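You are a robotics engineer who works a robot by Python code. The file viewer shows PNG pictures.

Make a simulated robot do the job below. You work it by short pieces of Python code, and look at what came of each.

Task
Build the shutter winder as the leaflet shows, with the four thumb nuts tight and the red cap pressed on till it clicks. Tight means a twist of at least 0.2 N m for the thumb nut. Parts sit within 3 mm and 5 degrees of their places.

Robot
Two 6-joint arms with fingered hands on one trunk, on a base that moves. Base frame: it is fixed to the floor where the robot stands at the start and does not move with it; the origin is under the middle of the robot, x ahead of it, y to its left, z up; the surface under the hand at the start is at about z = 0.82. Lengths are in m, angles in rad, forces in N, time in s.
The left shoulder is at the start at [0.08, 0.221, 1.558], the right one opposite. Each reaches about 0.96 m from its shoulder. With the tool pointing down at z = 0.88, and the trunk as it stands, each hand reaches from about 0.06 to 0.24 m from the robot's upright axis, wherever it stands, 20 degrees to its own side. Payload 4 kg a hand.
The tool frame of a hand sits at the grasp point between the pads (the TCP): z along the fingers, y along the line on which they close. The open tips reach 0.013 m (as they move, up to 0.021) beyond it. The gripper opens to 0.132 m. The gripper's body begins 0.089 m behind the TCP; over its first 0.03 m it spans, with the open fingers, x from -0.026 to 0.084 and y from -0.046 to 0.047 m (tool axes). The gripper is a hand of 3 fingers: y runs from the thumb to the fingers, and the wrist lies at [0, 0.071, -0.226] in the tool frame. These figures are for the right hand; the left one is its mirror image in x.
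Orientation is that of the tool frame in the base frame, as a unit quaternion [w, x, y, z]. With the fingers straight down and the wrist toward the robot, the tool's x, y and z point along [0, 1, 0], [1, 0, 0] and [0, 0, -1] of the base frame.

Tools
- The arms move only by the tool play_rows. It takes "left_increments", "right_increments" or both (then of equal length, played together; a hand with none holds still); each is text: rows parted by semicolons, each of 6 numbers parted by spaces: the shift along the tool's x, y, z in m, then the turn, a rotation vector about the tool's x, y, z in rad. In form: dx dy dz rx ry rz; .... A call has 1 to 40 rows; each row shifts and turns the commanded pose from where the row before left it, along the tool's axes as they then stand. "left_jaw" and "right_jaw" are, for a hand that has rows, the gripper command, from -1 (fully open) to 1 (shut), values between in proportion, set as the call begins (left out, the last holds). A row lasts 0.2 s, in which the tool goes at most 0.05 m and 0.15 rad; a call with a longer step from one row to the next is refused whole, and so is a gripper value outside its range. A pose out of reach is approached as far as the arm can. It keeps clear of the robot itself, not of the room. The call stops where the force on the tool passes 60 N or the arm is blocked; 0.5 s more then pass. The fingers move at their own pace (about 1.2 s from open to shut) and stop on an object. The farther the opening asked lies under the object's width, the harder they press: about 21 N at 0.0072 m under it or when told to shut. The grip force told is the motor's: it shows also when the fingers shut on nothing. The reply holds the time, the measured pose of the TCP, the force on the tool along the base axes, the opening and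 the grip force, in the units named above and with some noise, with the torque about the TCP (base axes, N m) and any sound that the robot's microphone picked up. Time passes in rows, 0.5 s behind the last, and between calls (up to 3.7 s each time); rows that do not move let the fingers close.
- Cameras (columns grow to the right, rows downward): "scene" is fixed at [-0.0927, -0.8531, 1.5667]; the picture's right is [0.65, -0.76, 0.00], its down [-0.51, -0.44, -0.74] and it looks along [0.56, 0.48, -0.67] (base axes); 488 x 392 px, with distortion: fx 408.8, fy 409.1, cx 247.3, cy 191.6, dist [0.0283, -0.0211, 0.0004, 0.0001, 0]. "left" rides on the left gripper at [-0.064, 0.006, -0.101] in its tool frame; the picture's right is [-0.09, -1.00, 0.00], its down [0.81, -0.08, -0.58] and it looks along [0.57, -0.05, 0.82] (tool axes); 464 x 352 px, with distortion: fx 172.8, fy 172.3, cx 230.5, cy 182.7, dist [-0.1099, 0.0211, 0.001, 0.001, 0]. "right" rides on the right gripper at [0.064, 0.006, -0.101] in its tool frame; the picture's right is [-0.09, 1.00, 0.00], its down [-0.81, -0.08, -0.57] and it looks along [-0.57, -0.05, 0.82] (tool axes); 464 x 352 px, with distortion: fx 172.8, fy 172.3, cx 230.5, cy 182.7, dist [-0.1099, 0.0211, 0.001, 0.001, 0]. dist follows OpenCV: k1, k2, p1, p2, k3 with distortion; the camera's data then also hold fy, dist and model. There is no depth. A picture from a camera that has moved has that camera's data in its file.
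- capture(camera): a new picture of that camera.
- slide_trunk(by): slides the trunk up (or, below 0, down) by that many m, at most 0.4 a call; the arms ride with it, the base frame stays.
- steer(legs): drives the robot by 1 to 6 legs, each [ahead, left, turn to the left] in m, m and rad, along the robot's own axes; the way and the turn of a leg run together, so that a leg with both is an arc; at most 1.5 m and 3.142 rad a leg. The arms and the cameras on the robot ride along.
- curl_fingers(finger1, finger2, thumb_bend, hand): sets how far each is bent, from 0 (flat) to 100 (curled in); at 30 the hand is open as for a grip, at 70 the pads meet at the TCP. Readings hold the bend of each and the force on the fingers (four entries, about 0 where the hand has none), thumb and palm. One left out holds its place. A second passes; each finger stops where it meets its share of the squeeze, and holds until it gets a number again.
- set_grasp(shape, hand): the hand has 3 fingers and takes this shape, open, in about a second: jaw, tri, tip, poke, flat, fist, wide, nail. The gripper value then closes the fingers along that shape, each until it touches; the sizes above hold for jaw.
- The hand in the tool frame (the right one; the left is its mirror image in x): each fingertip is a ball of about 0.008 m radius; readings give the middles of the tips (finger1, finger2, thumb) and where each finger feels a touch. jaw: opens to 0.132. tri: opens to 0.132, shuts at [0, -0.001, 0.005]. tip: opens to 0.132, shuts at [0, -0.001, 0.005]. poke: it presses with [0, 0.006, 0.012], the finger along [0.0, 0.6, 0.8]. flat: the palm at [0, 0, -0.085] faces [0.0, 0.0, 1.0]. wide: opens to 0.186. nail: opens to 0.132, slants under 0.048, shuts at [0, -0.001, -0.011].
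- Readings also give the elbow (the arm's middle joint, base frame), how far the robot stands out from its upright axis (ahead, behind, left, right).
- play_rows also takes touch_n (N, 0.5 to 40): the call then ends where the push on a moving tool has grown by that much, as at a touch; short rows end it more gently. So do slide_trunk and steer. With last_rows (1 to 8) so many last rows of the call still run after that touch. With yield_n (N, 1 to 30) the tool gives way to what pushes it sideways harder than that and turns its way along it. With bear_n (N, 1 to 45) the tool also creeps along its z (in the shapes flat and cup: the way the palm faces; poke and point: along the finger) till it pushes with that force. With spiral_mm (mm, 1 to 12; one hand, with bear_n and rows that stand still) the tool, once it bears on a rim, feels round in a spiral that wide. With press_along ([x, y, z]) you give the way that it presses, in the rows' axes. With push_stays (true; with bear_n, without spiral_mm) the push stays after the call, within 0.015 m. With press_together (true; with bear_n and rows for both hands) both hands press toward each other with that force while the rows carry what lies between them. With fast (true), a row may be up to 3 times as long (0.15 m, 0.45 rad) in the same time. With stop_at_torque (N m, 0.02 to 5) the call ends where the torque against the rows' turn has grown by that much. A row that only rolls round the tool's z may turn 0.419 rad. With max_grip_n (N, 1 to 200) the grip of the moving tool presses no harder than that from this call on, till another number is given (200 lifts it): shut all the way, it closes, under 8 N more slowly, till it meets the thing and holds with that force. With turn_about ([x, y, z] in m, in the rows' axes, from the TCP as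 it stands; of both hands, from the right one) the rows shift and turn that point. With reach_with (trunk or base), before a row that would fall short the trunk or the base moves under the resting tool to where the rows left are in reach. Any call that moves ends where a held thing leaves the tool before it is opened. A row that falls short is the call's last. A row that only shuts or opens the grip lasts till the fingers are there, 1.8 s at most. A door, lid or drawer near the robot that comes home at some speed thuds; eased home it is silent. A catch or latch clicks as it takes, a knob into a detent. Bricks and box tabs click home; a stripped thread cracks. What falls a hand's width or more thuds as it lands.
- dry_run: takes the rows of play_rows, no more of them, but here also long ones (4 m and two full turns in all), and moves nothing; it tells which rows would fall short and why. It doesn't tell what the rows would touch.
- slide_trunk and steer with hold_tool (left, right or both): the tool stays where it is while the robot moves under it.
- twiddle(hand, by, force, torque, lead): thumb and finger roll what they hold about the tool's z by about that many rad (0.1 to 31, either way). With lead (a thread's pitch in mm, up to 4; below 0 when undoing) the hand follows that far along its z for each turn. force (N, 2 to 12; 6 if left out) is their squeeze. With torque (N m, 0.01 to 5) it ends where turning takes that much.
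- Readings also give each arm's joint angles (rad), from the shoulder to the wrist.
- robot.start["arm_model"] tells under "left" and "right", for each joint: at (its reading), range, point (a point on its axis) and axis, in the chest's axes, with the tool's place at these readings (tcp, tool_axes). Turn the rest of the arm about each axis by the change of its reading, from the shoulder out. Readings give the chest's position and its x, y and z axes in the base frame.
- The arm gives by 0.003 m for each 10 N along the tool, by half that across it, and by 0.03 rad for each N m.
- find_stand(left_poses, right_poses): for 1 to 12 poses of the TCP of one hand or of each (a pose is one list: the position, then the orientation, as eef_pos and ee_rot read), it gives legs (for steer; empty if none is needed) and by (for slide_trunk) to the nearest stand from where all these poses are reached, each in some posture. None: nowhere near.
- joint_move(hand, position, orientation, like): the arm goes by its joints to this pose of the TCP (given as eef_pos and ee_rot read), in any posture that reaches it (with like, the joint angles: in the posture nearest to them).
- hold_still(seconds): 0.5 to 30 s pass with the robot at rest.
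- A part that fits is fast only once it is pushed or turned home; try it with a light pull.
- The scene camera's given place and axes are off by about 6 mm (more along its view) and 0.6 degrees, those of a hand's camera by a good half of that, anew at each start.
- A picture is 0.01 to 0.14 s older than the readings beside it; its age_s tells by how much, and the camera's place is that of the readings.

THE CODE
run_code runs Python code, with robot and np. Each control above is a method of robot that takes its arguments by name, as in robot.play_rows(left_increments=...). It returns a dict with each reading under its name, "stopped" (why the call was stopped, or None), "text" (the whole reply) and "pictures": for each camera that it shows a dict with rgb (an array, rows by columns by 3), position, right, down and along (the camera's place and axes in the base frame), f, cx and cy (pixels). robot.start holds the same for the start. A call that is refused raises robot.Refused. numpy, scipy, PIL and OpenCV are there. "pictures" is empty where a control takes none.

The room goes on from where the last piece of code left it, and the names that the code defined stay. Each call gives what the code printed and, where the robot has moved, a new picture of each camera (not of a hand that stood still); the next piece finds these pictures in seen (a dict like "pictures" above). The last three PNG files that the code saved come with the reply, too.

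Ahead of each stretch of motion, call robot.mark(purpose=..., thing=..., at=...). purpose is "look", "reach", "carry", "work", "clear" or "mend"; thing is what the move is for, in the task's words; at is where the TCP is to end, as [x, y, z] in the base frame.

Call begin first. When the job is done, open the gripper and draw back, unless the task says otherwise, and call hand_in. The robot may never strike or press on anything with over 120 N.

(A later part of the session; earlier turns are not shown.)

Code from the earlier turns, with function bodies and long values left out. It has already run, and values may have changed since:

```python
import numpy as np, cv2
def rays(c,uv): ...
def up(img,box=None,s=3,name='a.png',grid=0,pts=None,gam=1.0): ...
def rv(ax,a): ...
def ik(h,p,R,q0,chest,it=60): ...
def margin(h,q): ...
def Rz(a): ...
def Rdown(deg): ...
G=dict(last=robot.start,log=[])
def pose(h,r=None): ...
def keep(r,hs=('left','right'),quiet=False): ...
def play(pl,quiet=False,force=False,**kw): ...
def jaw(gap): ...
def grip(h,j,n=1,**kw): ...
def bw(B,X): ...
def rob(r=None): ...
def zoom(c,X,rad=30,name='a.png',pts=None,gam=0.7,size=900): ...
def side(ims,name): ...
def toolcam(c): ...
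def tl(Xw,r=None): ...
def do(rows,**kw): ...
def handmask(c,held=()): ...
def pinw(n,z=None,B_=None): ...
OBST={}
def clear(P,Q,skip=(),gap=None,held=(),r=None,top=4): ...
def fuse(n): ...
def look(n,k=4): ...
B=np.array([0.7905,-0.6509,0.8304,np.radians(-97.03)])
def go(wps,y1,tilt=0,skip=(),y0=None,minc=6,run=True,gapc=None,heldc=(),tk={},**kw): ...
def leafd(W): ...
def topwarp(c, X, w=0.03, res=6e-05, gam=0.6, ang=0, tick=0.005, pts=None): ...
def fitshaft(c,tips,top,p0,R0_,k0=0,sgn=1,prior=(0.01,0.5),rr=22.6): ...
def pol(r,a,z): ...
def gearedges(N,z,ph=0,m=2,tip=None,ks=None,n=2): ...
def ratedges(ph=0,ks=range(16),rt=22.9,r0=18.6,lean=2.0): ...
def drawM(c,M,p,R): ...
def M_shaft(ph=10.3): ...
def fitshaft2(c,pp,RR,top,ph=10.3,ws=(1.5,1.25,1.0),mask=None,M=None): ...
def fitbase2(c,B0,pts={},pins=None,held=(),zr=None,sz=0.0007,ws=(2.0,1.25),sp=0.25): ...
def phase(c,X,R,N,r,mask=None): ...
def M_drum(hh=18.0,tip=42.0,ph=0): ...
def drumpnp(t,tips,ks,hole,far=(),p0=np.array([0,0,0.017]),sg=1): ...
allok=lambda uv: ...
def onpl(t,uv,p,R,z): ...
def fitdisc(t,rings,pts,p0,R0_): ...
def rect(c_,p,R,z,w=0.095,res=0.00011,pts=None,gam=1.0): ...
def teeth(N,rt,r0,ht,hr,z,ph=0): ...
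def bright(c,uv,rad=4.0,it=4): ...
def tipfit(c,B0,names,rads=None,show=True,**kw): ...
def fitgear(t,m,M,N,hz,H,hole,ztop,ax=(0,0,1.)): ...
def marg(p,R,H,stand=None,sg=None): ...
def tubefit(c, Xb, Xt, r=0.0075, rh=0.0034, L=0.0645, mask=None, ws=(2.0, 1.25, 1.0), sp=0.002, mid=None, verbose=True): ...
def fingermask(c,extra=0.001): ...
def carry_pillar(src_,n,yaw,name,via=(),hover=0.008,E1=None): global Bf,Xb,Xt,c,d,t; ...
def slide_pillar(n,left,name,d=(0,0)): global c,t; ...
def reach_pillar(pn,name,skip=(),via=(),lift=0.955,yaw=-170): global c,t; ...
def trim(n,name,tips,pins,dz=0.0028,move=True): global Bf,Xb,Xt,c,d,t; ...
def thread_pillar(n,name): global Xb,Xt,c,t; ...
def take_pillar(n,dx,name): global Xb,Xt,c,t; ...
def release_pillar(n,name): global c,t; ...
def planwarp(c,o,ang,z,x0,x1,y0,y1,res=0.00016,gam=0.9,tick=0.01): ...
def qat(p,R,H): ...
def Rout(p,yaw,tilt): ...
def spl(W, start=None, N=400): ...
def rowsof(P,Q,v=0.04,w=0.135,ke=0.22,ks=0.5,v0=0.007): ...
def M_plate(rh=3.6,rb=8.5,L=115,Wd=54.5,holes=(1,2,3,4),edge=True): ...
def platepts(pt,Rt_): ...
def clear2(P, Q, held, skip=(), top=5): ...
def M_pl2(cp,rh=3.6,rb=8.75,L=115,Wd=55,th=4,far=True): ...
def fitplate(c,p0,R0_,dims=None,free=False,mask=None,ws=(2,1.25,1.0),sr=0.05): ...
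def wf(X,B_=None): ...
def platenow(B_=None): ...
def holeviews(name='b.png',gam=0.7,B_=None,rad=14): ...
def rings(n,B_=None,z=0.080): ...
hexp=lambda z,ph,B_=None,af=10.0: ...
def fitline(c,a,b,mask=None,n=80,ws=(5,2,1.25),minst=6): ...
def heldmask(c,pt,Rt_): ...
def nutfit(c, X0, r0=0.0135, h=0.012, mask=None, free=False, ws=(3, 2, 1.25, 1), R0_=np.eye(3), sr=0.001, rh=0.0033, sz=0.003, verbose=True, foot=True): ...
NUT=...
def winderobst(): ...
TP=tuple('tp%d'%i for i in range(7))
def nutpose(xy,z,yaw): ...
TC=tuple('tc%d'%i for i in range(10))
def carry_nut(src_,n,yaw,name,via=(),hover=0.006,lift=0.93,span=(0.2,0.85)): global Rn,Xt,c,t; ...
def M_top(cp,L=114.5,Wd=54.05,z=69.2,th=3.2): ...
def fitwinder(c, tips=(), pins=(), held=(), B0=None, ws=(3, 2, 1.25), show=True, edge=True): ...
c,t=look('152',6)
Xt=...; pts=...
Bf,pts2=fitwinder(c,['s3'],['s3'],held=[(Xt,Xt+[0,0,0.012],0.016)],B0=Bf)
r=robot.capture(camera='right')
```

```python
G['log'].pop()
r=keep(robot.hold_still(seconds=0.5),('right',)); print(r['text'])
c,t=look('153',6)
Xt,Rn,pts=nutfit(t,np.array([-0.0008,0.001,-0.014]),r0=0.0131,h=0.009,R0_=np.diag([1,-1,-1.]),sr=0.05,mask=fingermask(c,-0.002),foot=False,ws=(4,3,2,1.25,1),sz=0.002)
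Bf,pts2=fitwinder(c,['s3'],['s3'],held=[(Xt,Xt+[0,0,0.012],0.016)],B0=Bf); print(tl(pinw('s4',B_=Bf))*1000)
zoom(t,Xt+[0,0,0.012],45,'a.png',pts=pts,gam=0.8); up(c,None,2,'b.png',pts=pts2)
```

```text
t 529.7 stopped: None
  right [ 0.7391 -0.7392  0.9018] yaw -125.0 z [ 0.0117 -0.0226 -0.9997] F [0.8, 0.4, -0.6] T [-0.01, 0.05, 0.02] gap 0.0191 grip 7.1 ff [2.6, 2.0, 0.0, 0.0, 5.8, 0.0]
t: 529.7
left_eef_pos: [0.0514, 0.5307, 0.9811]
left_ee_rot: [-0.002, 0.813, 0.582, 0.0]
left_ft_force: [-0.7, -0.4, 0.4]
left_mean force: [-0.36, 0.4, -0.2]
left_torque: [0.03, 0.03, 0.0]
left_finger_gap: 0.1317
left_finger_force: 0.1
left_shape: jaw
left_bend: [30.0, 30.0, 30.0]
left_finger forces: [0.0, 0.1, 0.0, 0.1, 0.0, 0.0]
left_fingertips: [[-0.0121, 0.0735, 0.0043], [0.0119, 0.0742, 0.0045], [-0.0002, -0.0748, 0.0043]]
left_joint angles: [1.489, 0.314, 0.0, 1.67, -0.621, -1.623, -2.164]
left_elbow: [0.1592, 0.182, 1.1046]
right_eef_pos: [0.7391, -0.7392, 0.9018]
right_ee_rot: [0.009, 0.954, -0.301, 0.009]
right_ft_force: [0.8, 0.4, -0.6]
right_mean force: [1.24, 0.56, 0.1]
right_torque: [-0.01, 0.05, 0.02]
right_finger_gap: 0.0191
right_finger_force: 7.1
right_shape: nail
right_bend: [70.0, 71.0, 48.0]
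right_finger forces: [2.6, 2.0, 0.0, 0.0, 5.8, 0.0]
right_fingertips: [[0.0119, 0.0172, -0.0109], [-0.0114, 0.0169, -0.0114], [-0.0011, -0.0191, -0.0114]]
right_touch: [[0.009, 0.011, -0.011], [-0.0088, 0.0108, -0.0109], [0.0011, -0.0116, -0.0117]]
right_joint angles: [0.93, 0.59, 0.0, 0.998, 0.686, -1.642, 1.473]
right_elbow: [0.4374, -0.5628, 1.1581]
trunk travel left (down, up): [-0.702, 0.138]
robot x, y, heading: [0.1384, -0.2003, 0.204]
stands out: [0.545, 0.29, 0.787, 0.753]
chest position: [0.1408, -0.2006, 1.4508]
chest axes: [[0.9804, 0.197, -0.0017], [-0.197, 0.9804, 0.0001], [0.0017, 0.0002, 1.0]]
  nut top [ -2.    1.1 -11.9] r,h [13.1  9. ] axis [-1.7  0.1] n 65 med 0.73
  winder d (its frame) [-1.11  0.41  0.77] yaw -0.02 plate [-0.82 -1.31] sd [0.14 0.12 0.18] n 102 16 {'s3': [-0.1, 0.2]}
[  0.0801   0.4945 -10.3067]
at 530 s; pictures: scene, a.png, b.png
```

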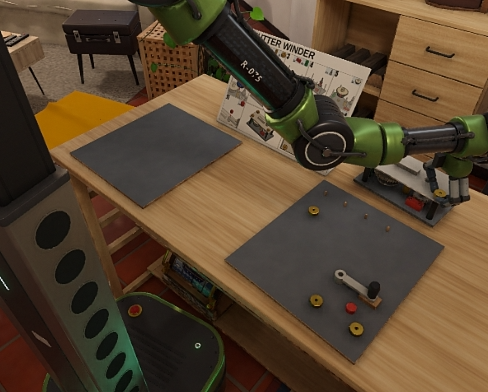

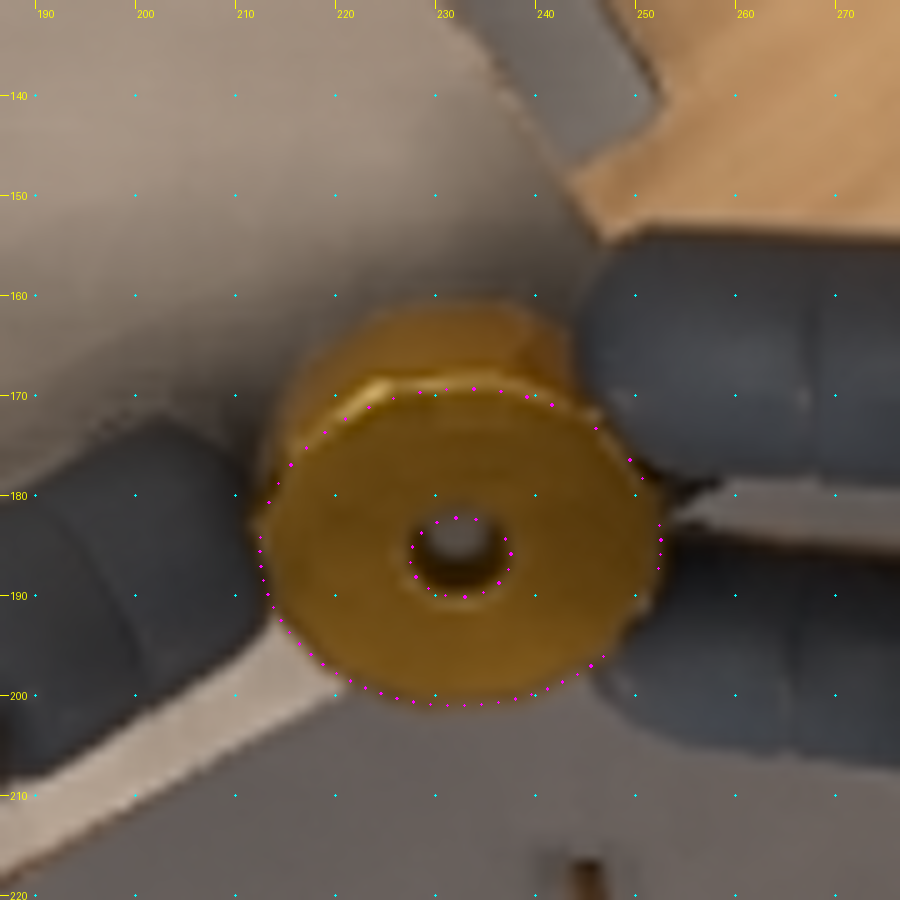

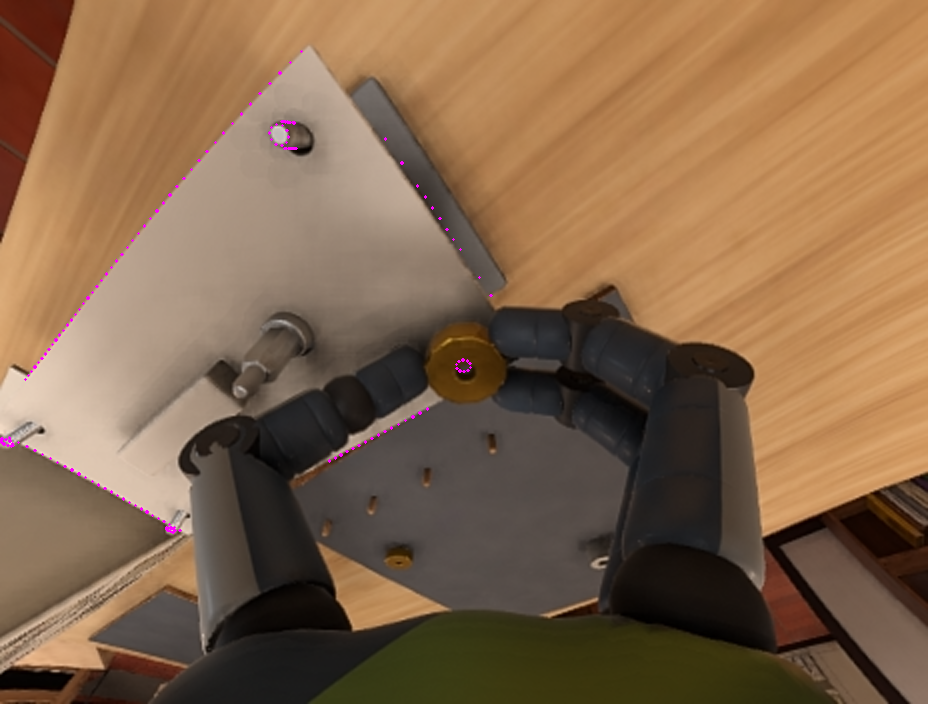

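```python
def roll(a,step=0.14,dz=0.0,tail=0):
    n=int(np.ceil(abs(a)/step)); return '; '.join(['0 0 %.6f 0 0 %.5f'%(dz/n,a/n)]*n+['0 0 0 0 0 0']*tail)
print(robot.dry_run(right_increments=roll(1.2))['text'])
r=do(roll(1.15,dz=0.0002),stop_at_torque=0.1); print(r['right_fingertips'],r.get('right_touch'),r['right_joint angles'])
c,t=look('154',6); zoom(t,[0,0,0],45,'a.png',gam=0.8)
```

```text
every row is in reach
right fingertips at the last pose, as now bent (base frame): [[0.72, -0.747, 0.911], [0.725, -0.723, 0.911], [0.757, -0.744, 0.913]]
t 532.2 stopped: None
  right [ 0.7401 -0.74    0.9007] yaw 169.0 z [ 0.0116 -0.0267 -0.9996] F [0.8, -2.5, -0.4] T [0.04, 0.08, 0.01] gap 0.0187 grip 7.4 ff [3.1, 2.0, 0.0, 0.0, 5.9, 0.0]
  > right joints allow a turn about the tool's z of: [0.175, -2.269]
[[0.0119, 0.0172, -0.0109], [-0.0111, 0.0157, -0.0111], [-0.0011, -0.0191, -0.0114]] [[0.0093, 0.0109, -0.0114], [-0.0079, 0.0107, -0.0108], [0.0006, -0.0132, -0.0118]] [0.864, 0.372, 0.0, 1.342, 0.332, -1.072, 2.597]
at 532 s; pictures: scene, right, a.png
```

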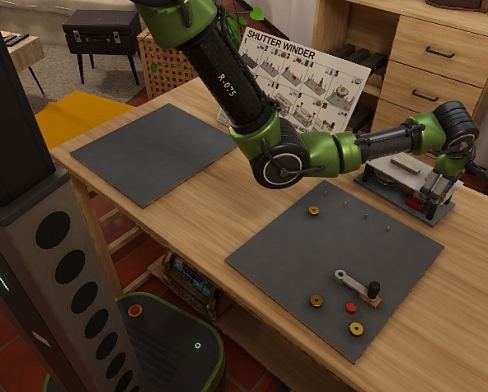

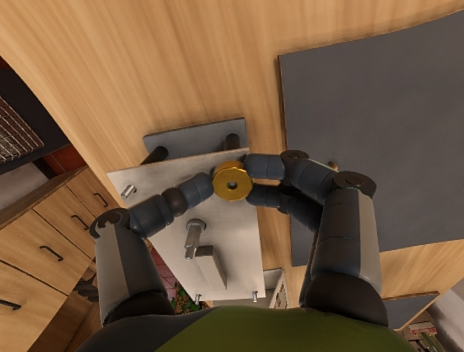

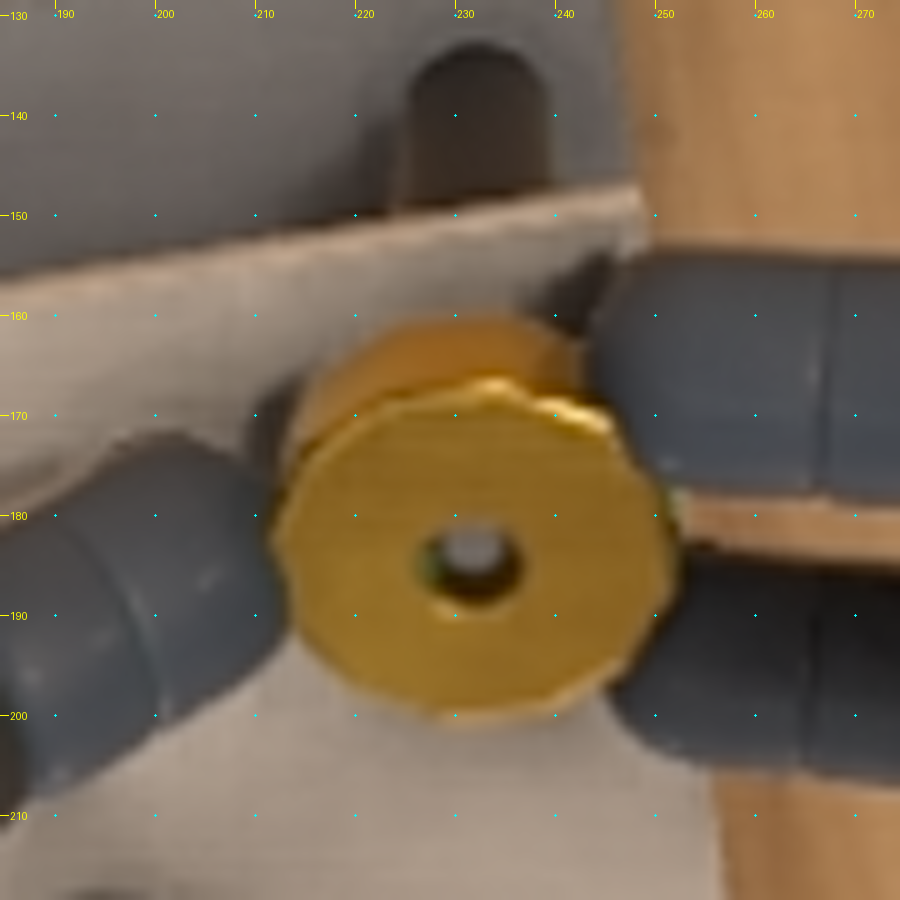

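```python
def onx(t,uv,x):
    d=rays(t,uv)[0]; return t['position']+d*(x-t['position'][0])/d[0]
c3=fuse('153R'); t3=toolcam(c3); c2_=fuse('152R'); t2=toolcam(c2_)
side([up(c3,(70,160,230,300),5,None,grid=10,gam=0.7),up(c2_,(70,160,230,300),5,None,grid=10,gam=0.7)],'a.png')
for k in ['151R','152R','153R','154R']:
    c_=fuse(k); print(k,'shaft tip in hand',np.round(tl(pinw('a3',0.1025),c_['state'])*1000,1),c_['state']['right_fingertips'][2])
print(onx(t3,(108,224),0.009),onx(t3,(171,200),0.003),onx(t3,(349/2*2,183),0.021))
p=pose('right')[0]
for y in (-90,-110,-125,-138,-150,-170): print(y,clear([p],[Rdown(y)],skip=TP+TC+('s4','pls4'),gap=0.027,top=3))
```

```text
151R shaft tip in hand [ -7.8 -59.9 -31.6] [0.0001, -0.0177, -0.013]
152R shaft tip in hand [ -7.6 -60.9 -32.9] [-0.0003, -0.023, -0.0129]
153R shaft tip in hand [ 14.  -58.3 -32.5] [-0.0011, -0.0191, -0.0114]
154R shaft tip in hand [-48.2 -35.5 -32.8] [-0.0011, -0.0191, -0.0114]
[ 0.009  -0.0592 -0.0497] [ 0.003  -0.0347 -0.0273] [ 0.021   0.0511 -0.0477]
-90 [('sh2', 28.1), ('sh1', 28.4), ('sh3', 30.9)]
-110 [('sh2', 12.2), ('sh3', 12.7), ('sh1', 15.1)]
-125 [('sh3', -0.5), ('sh2', 1.1), ('sh1', 8.0)]
-138 [('sh3', -5.1), ('sh2', -2.6), ('sh1', 6.1)]
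-150 [('sh3', 1.0), ('sh2', 2.3), ('sh1', 8.6)]
-170 [('sh2', 17.8), ('sh3', 19.2), ('sh1', 19.5)]
at 532 s; pictures: a.png
```

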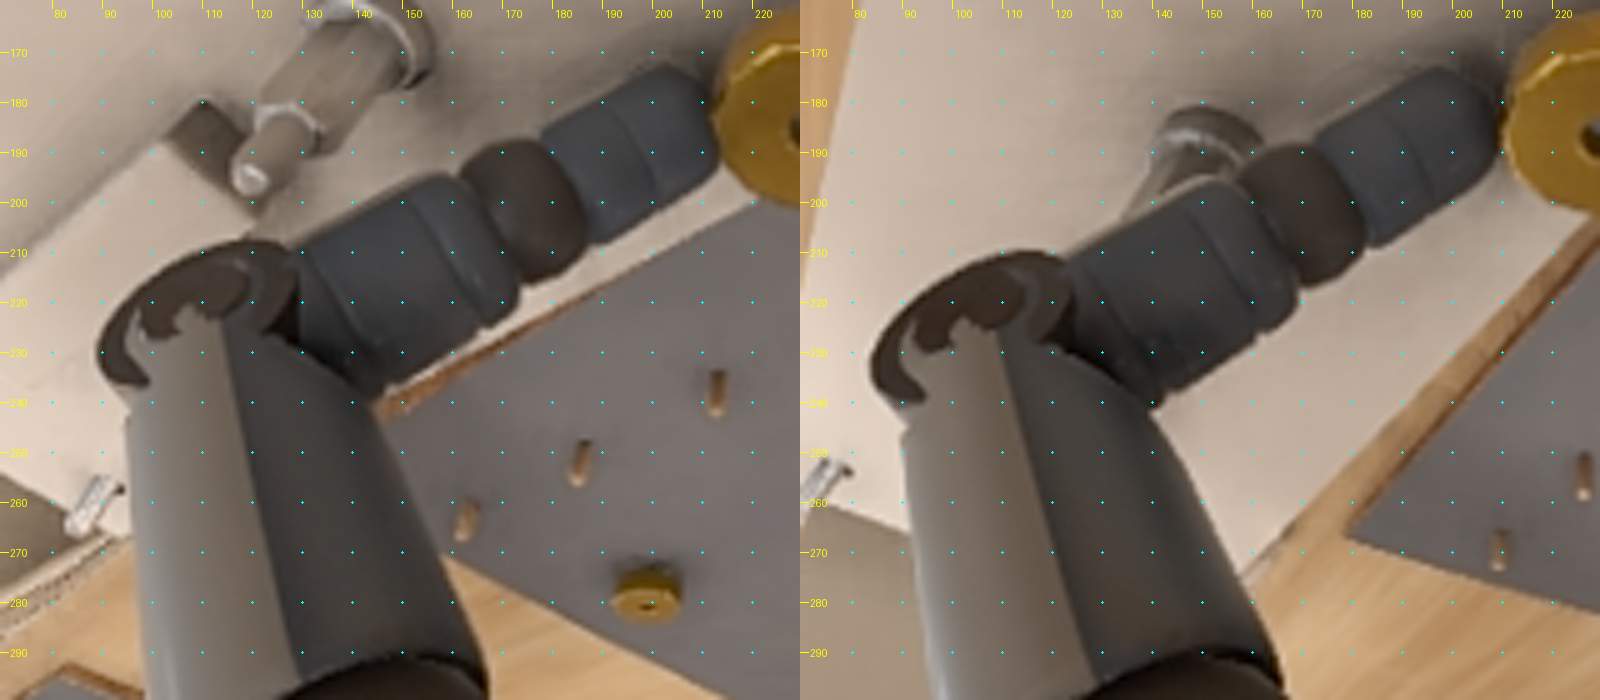

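```python
def back(a,gap=0.026,up_=0.002,d=(0,0,0)):
    n=int(np.ceil((a-0.28)/0.2)); R=pose('right')[1]; Re=R@rv((0,0,1),-(a-0.14)); de=Re.T@np.array(d,float)
    rows='0 0 0 0 0 0; 0 0 %.5f 0 0 -0.14; '%-up_+'; '.join(['0 0 0 0 0 %.5f'%(-(a-0.28)/n)]*n)+'; %.5f %.5f %.5f 0 0 -0.14'%(de[0],de[1],de[2]+up_)
    return do(rows,right_jaw=jaw(gap))
def fwd(a,grip_n=10,tq=0.12,step=0.14,dz=0.0002):
    r=do('0 0 0 0 0 0; '+roll(a,step,dz),right_jaw=1,max_grip_n=grip_n,stop_at_torque=tq); print('  ',r['right_fingertips'],r.get('right_touch')); return r
r=back(1.55); print(r['right_fingertips'],r.get('right_touch'))
r=fwd(1.55)
c,t=look('155',6); zoom(t,[0,0,0],45,'a.png',gam=0.8)
```

```text
t 535.4 stopped: None
  right [ 0.7386 -0.7395  0.9001] yaw -102.4 z [ 0.0175 -0.024  -0.9996] F [0.2, 0.0, 0.5] T [0.01, -0.01, 0.0] gap 0.0263 grip 0.1 ff [0.0, 0.0, 0.1, 0.0, 0.0, 0.0]
  > right joints allow a turn about the tool's z of: [1.745, -0.873]
[[0.0117, 0.0203, -0.01], [-0.0125, 0.0214, -0.0112], [0.0, -0.0229, -0.0117]] None
t 539.4 stopped: None
  right [ 0.7399 -0.7401  0.8988] yaw 169.1 z [ 0.0178 -0.0216 -0.9996] F [3.3, -2.4, 1.1] T [0.04, 0.06, 0.04] gap 0.0184 grip 10.2 ff [4.4, 3.2, 0.1, 0.0, 9.1, 0.0]
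  > right joints allow a turn about the tool's z of: [0.175, -2.269]
   [[0.0118, 0.0159, -0.0112], [-0.0124, 0.0166, -0.0112], [-0.0002, -0.0196, -0.012]] [[0.008, 0.0112, -0.0114], [-0.0083, 0.0118, -0.0111], [-0.002, -0.0124, -0.0119]]
at 539 s; pictures: scene, a.png
```

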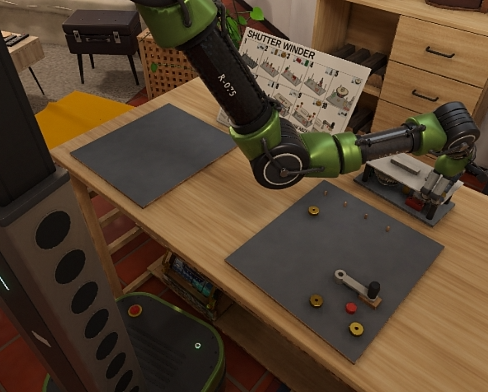

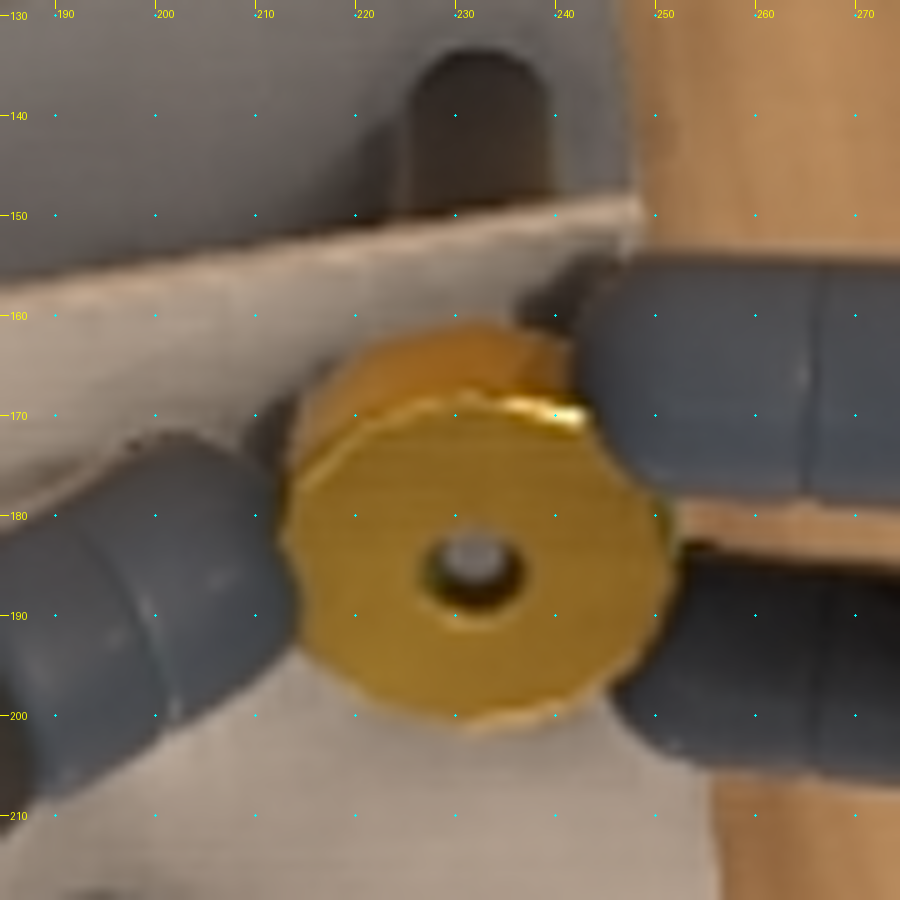

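```python
EC=np.array([-0.0003,0.0008,0])
def back(a,gap=0.026,up_=0.002,dw=(0,0,0),ec=True):
    n=int(np.ceil((a-0.28)/0.2)); R=pose('right')[1]; Re=R@rv((0,0,1),-(a-0.14)); d=np.array(dw,float)+(R@(EC-rv((0,0,1),-a)@EC) if ec else 0); de=Re.T@d
    rows='0 0 0 0 0 0; 0 0 %.5f 0 0 -0.14; '%-up_+'; '.join(['0 0 0 0 0 %.5f'%(-(a-0.28)/n)]*n)+'; %.5f %.5f %.5f 0 0 -0.14'%(de[0],de[1],de[2]+up_)
    return do(rows,right_jaw=jaw(gap))
def fwd(a,grip_n=10,tq=0.12,step=0.14,dz=0.0):
    r=do('0 0 0 0 0 0; '+roll(a,step,dz),right_jaw=1,max_grip_n=grip_n,stop_at_torque=tq,turn_about=[float(x) for x in EC]); print('  ',r['right_fingertips'],r.get('right_touch')); return r
r=back(1.55,dw=(0.0008,-0.0005,0.0004))
r=fwd(1.55)
if not r['stopped']:
    r=back(1.55); r=fwd(1.55)
c,t=look('156',6); zoom(t,[0,0,0],45,'a.png',gam=0.8)
```

```text
t 542.7 stopped: None
  right [ 0.7398 -0.7384  0.9009] yaw -101.9 z [ 0.0138 -0.0216 -0.9997] F [0.4, -0.4, -0.2] T [0.04, -0.02, 0.01] gap 0.0258 grip 0.1 ff [0.1, 0.1, 0.1, 0.0, 0.0, 0.0]
  > right joints allow a turn about the tool's z of: [1.745, -0.873]
t 546.3 stopped: None
  right [ 0.7411 -0.7401  0.9005] yaw 169.3 z [ 0.0063 -0.0233 -0.9997] F [0.7, -2.7, 0.4] T [0.04, 0.06, 0.07] gap 0.0178 grip 9.4 ff [5.6, 3.6, 0.1, 0.1, 8.6, 0.0]
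  > right joints allow a turn about the tool's z of: [0.175, -2.269]
   [[0.0123, 0.0165, -0.0108], [-0.0123, 0.0167, -0.0109], [-0.0011, -0.017, -0.0125]] [[0.0079, 0.012, -0.0112], [-0.0066, 0.0125, -0.0107], [-0.0014, -0.0106, -0.012]]
t 549.6 stopped: None
  right [ 0.7396 -0.7374  0.9005] yaw -101.9 z [ 0.0121 -0.0194 -0.9997] F [-0.4, 0.8, -0.7] T [-0.01, 0.0, 0.01] gap 0.0257 grip 0.2 ff [0.0, 0.0, 0.0, 0.0, 0.0, 0.1]
  > right joints allow a turn about the tool's z of: [1.745, -0.873]
t 553.4 stopped: None
  right [ 0.7407 -0.7409  0.9005] yaw 169.1 z [ 0.0135 -0.0226 -0.9997] F [2.0, -3.8, -0.8] T [0.08, 0.06, 0.06] gap 0.0174 grip 10.6 ff [5.9, 2.9, 0.0, 0.1, 9.0, 0.1]
  > right joints allow a turn about the tool's z of: [0.175, -2.269]
   [[0.0116, 0.0165, -0.0104], [-0.0122, 0.0165, -0.0109], [-0.0006, -0.0172, -0.0114]] [[0.0079, 0.0127, -0.0111], [-0.0069, 0.0122, -0.0113], [0.0007, -0.0109, -0.0122]]
at 553 s; pictures: scene, a.png
```

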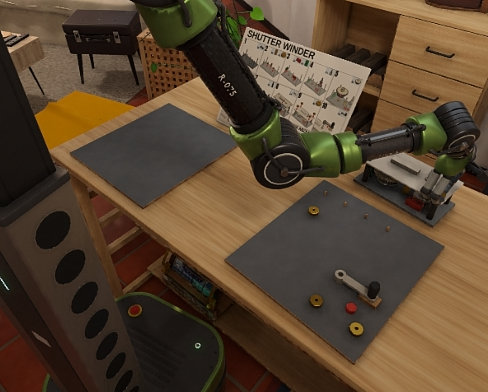

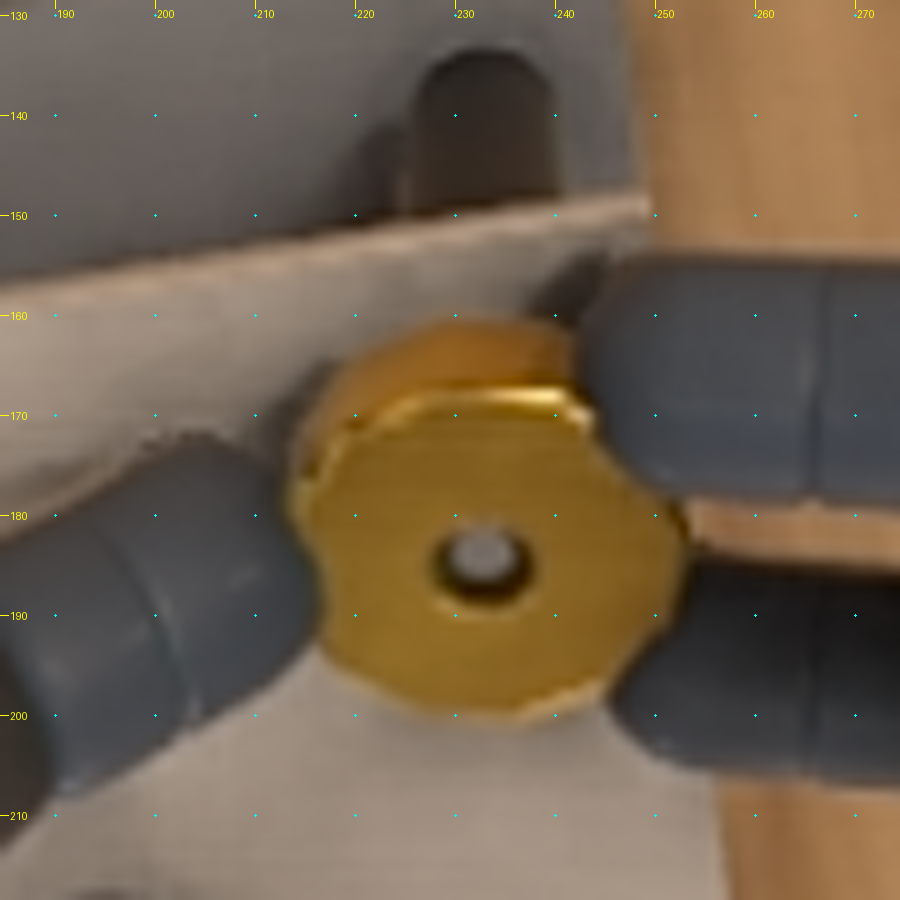

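```python
EC=np.array([0.0,0.0004,0])
r=back(1.55,dw=(0.0003,-0.0008,-0.0003))
r=fwd(1.55,grip_n=13,tq=0.15)
c,t=look('157',6); zoom(t,[0,0,0],45,'a.png',gam=0.8)
```

```text
t 556.7 stopped: None
  right [ 0.7387 -0.7401  0.9006] yaw -102.2 z [ 0.0158 -0.0218 -0.9996] F [-0.6, -0.3, 1.5] T [0.02, 0.0, 0.0] gap 0.0262 grip 0.1 ff [0.0, 0.0, 0.0, 0.0, 0.7, 0.1]
  > right joints allow a turn about the tool's z of: [1.745, -0.698]
t 560.7 stopped: stopped in row 11 (right hand): the torque grew by the amount asked; the commanded pose is now the measured one
  right [ 0.7402 -0.7419  0.8993] yaw -170.5 z [ 0.009  -0.0234 -0.9997] F [1.1, -2.0, -0.6] T [0.03, 0.09, 0.07] gap 0.0177 grip 12.9 ff [8.2, 5.2, 0.1, 0.0, 12.2, 0.1]
  > right joints allow a turn about the tool's z of: [0.524, -1.92]
  > stopped in row 11 (right hand): the torque grew by the amount asked; the commanded pose is now the measured one
   [[0.0116, 0.0161, -0.0121], [-0.0119, 0.0157, -0.0106], [-0.0001, -0.0175, -0.0132]] [[0.0067, 0.0121, -0.0117], [-0.0078, 0.0114, -0.0115], [0.0006, -0.011, -0.0134]]
at 561 s; pictures: scene, right, a.png
```

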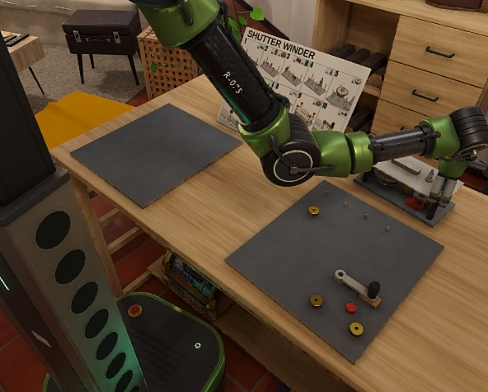

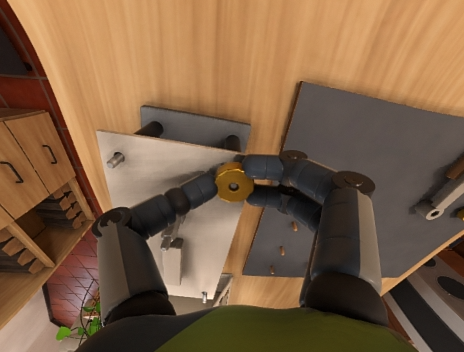

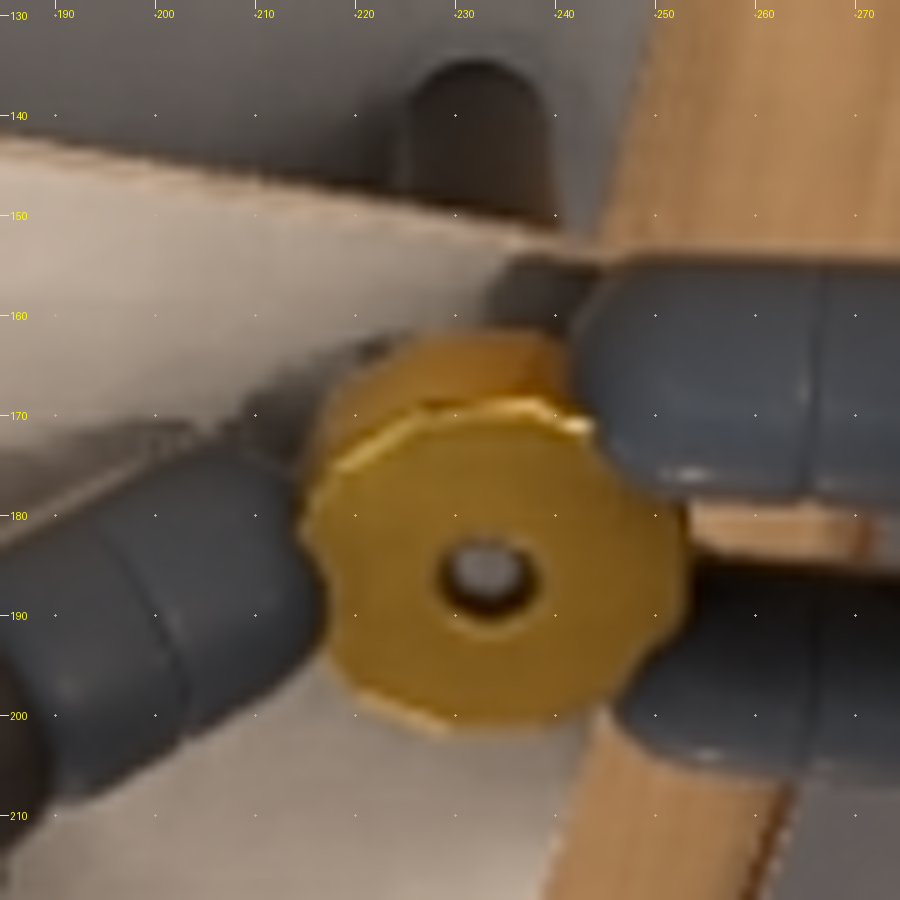

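```python
r=do('0 0 0 0 0 0; '+roll(0.36,0.04),right_jaw=1,max_grip_n=20,stop_at_torque=0.22); print('  ',r['right_fingertips'],r.get('right_touch'),r['right_bend'])
c,t=look('158',6); zoom(t,[0,0,0],45,'a.png',gam=0.8)
```

```text
t 564.2 stopped: None
  right [ 0.7406 -0.7416  0.8992] yaw 169.6 z [ 0.012  -0.0238 -0.9996] F [-0.8, -3.2, 0.1] T [0.03, 0.06, 0.27] gap 0.0171 grip 20.7 ff [15.5, 9.0, 0.0, 0.1, 18.7, 0.0]
  > right joints allow a turn about the tool's z of: [0.175, -2.269]
   [[0.0129, 0.0156, -0.0118], [-0.0124, 0.0154, -0.0117], [0.0006, -0.0164, -0.0137]] [[0.008, 0.012, -0.0114], [-0.0077, 0.0115, -0.0117], [0.0016, -0.0111, -0.0132]] [71.0, 71.0, 50.0]
at 564 s; pictures: scene, right, a.png
```

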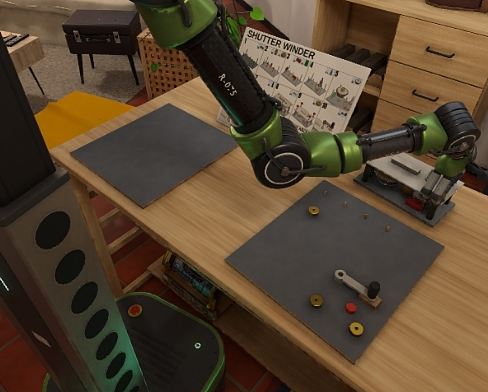

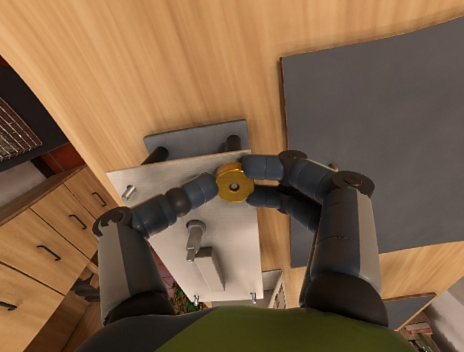

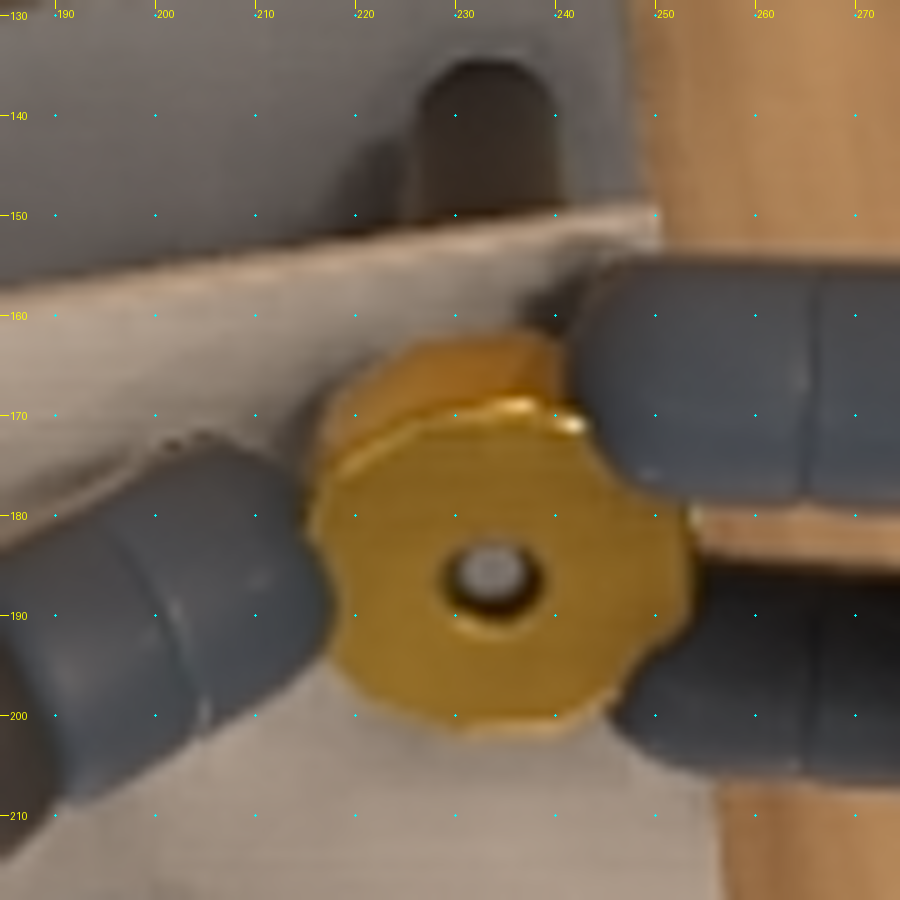

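```python
r=do(roll(0.13,0.033,tail=1),stop_at_torque=0.1); print('  ',r['right_fingertips'],r.get('right_touch'),r['right_bend'],r['right_joint angles'])
c,t=look('159',6); zoom(t,[0,0,0],45,'a.png',gam=0.8)
Bf,pts2=fitwinder(c,['s3'],['s3','s1','s2'],held=[(Xt,Xt+[0,0,0.012],0.016)],B0=Bf); print(tl(pinw('s4',B_=Bf))*1000)
```

```text
t 565.5 stopped: None
  right [ 0.7404 -0.7419  0.8993] yaw 162.2 z [ 0.0116 -0.0262 -0.9996] F [0.3, -3.2, 0.0] T [0.01, 0.09, 0.27] gap 0.0171 grip 20.2 ff [15.8, 9.0, 0.0, 0.0, 19.8, 0.0]
  > right joints allow a turn about the tool's z of: [0.175, -2.269]
   [[0.0129, 0.0156, -0.0118], [-0.0124, 0.0154, -0.0117], [0.0001, -0.0171, -0.0131]] [[0.0076, 0.0115, -0.0122], [-0.0079, 0.0117, -0.0113], [0.0012, -0.0114, -0.0134]] [71.0, 71.0, 50.0] [0.85, 0.367, 0.0, 1.346, 0.239, -1.031, 2.745]
  winder d (its frame) [4.66 0.17 0.14] yaw -0.03 plate [0.37 0.06] sd [0.35 0.25 0.31] n 63 0 {'s3': [-0.1, 0.2]}
[  3.8414   0.4005 -11.0843]
at 566 s; pictures: scene, right, a.png
```

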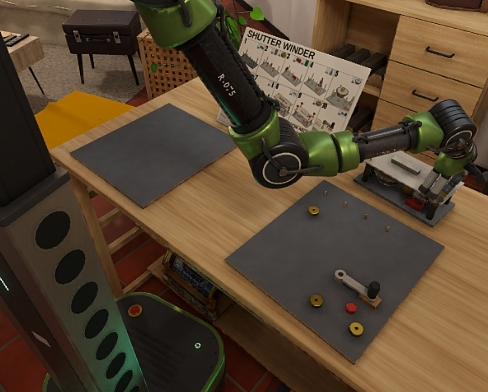

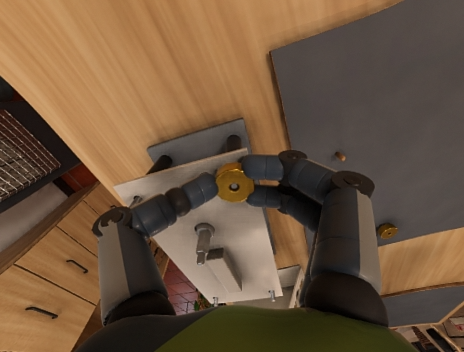

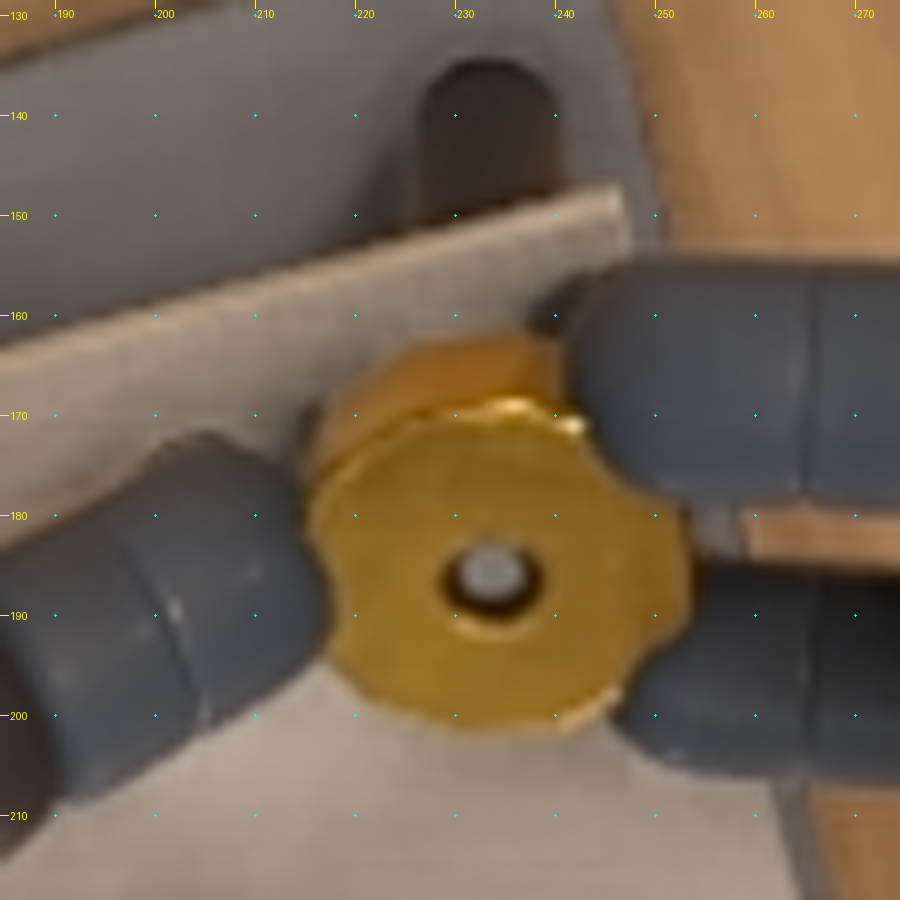

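```python
def tq(n=6):
    T=[];F=[]
    for i in range(n):
        r=keep(robot.hold_still(seconds=0.5),quiet=True); T.append(r['right_torque']); F.append(r['right_mean force'])
    T=np.array(T); print('  torque',T.mean(0).round(3),'z:',T[:,2],'F',np.mean(F,0).round(2)); return T.mean(0)
tq(6)
print('free-air torque z',np.mean([r['right_torque'][2] for r in G['log'][:-20] if 'right_torque' in r and r['right_finger_force']<0.5]).round(3),np.std([r['right_torque'][2] for r in G['log'][:-20] if 'right_torque' in r and r['right_finger_force']<0.5]).round(3))
for k in ['149R','155R','157R','158R','159R']:
    c_=fuse(k); print(k,fitline(c_,bw(B,[-0.11,-0.0545,0.0692]),bw(B,[0.075,-0.0545,0.0692]),handmask(c_),ws=(4,2,1.25)),fitline(c_,bw(B,[0.1145,-0.03,0.0692]),bw(B,[0.1145,0.05,0.0692]),handmask(c_),ws=(4,2,1.25)))
```

```text
torque [0.05  0.057 0.312] z: [0.3  0.33 0.31 0.31 0.3  0.32] F [-0.39 -3.25 -0.05]
free-air torque z -0.001 0.021
149R (np.float64(0.76), np.float64(-96.95), 52, array([-0.04,  0.09]), 0.05) (np.float64(1.73), np.float64(-6.72), 69, array([-0.04,  0.04]), 0.1)
155R (np.float64(0.3), np.float64(-96.9), 55, array([-0.06,  0.07]), 0.09) (np.float64(1.7), np.float64(-6.64), 64, array([-0.04,  0.02]), 0.11)
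157R (np.float64(0.39), np.float64(-97.22), 58, array([-0.05,  0.09]), 0.12) (np.float64(0.62), np.float64(-6.92), 80, array([-0.04,  0.04]), 0.14)
158R (np.float64(1.4), np.float64(-97.32), 55, array([-0.06,  0.07]), 0.12) (np.float64(1.53), np.float64(-6.95), 67, array([-0.04,  0.03]), 0.1)
159R (np.float64(0.72), np.float64(-97.33), 57, array([-0.06,  0.07]), 0.1) (np.float64(1.13), np.float64(-7.15), 55, array([-0.04,  0.02]), 0.11)
at 569 s; pictures: scene
```

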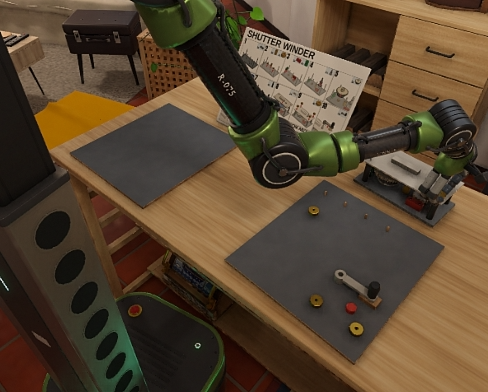

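```python
def yawrange(p,H,y0=-160,mm=0.13,elb=0.45):
    st=rob(); chs=(np.array([st[0]+0.003,st[1],H]),Rz(st[2])); sh=chs[0]+chs[1]@[0.074,-0.22,0]; az=np.arctan2(p[1]-sh[1],p[0]-sh[0]); out=[]
    q0,e=ik('right',np.array(p),Rdown(y0),[st[2]-az,.4,0,1.1,0.5,-1.2,2.2],chs)
    if e>1e-3: return None
    for sg in (1,-1):
        q=q0.copy(); y=y0
        while abs(y-y0)<200:
            q2,e=ik('right',np.array(p),Rdown(y+5*sg),q,chs)
            if e>1e-3 or margin('right',q2)<mm or q2[3]<elb: break
            q=q2; y+=5*sg
        out.append(y)
    return out
for H in (1.34,1.37,1.40,1.42,1.45,1.48):
    print(H,{n:yawrange(pinw(n,0.070),H) for n in ['s1','s2','s3','s4']},{n:[float(marg(np.r_[NUT[n],z],Rdown(-170),H)) for z in (0.828,0.93)] for n in ['n1','n3','n4']})
```

```text
1.34 {'s1': [-120, -180], 's2': [-105, -180], 's3': [-110, -195], 's4': [-125, -200]} {'n1': [0.37, 0.15], 'n3': [0.11, -0.49], 'n4': [0.09, -0.49]}
1.37 {'s1': [-115, -180], 's2': [-95, -180], 's3': [-115, -195], 's4': [-120, -200]} {'n1': [0.44, 0.21], 'n3': [0.18, -0.21], 'n4': [0.15, -0.25]}
1.4 {'s1': [-105, -180], 's2': [-85, -180], 's3': [-125, -200], 's4': [-115, -200]} {'n1': [0.52, 0.27], 'n3': [0.19, 0.02], 'n4': [0.16, 0.0]}
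1.42 {'s1': [-100, -180], 's2': [-70, -180], 's3': [-135, -200], 's4': [-105, -200]} {'n1': [0.58, 0.32], 'n3': [0.19, 0.06], 'n4': [0.16, 0.04]}
1.45 {'s1': [-95, -180], 's2': [-85, -180], 's3': [-145, -200], 's4': [-85, -200]} {'n1': [0.64, 0.39], 'n3': [0.19, 0.13], 'n4': [0.16, 0.11]}
1.48 {'s1': [-85, -185], 's2': [-95, -180], 's3': [-160, -200], 's4': [-105, -200]} {'n1': [0.68, 0.46], 'n3': [0.19, 0.19], 'n4': [0.16, 0.16]}
at 569 s; pictures: none, as the robot has not moved
```

```python
def addnut(n):
    q=pinw(n); OBST['nut'+n]=(q[0],q[1],0.0135,0.83,0.913)
addnut('s4')
p0=pose('right')[0]
robot.mark(purpose='clear',thing='thumb nut',at=[float(x) for x in p0+[0,0,0.05]])
r=grip('right',jaw(0.036),1); print(r['right_fingertips'],r.get('right_touch'))
G['yaw']=-198
p0=pose('right')[0]; pg,Rg=nutpose(NUT['n1'],0.934,-160)
robot.mark(purpose='reach',thing='thumb nut',at=[float(x) for x in np.r_[pg[:2],0.828]])
wps=[(p0+[-0.004,0,0.045],0.025),(np.array([0.67,-0.68,0.955]),0.04),pg]
pl=go(wps,-160,run=False,skip=TP+TC+('s4','pls4','nuts4'),tk=dict(span=(0.15,0.9)))
r=play(pl); G['yaw']=-160
r=keep(robot.slide_trunk(by=-0.08),('right',)); print(r['chest position'])
c,t=look('160'); X=np.r_[NUT['n1'],0.8396]
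Xn,_,pts=nutfit(c,X,r0=0.0131,h=0.009,sz=1e-4,mask=fingermask(c),ws=(5,3,2,1.25,1),foot=False); print(tl(Xn)*1000)
zoom(c,X,45,'a.png',pts=pts)
```

```text
t 569.7 stopped: None
  right [ 0.741  -0.7392  0.8999] yaw 161.6 z [ 0.0143 -0.0267 -0.9995] F [0.8, 0.3, 0.4] T [0.02, -0.02, -0.02] gap 0.0373 grip 0.0 ff [0.0, 0.0, 0.0, 0.1, 0.0, 0.0]
  > right joints allow a turn about the tool's z of: [0.175, -2.269]
[[0.0121, 0.0276, -0.0114], [-0.0121, 0.0263, -0.0105], [0.0012, -0.0269, -0.0117]] None
  clear [('s3', 19.8), ('pls3', 22.3), ('sh1', 37.4), ('sh2', 38.0), ('sh4', 38.5)]
  check right rows 15 minmargin 0.22 endmargin 0.40 maxerr 0.0000 maxdq 0.14 q [ 0.71 -0.24  0.    2.17  0.51 -1.44  2.34]
  check right rows 15 minmargin 0.22 endmargin 0.40 maxerr 0.0000 maxdq 0.14 q [ 0.71 -0.24  0.    2.17  0.51 -1.44  2.34]
t 573.2 stopped: None
  right [ 0.5695 -0.5141  0.9361] yaw -160.3 z [-0.0005  0.0028 -1.    ] F [0.2, -0.4, -1.0] T [0.0, 0.0, -0.02] gap 0.0368 grip 0.1 ff [0.0, 0.0, 0.0, 0.0, 0.1, 0.0]
  > right joints allow a turn about the tool's z of: [0.524, -0.873]
  err right [-0.4095  0.187   2.1   ] mm [ 0.1595  0.0281 -0.3031] deg
t 574.8 stopped: None
  right [ 0.5696 -0.514   0.8568] yaw -160.3 z [-0.0005  0.0028 -1.    ] F [0.8, -0.2, 0.4] T [0.06, 0.01, 0.01] gap 0.0368 grip 0.1 ff [0.0, 0.1, 0.0, 0.0, 0.1, 0.0]
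[0.1393, -0.2006, 1.3696]
  nut top [ 568.5 -514.5  839.6] r,h [13.1  9. ] axis [ 0. -0.] n 74 med 0.57
[-0.1232  1.9158 17.2289]
at 575 s; pictures: scene, right, left, a.png
```

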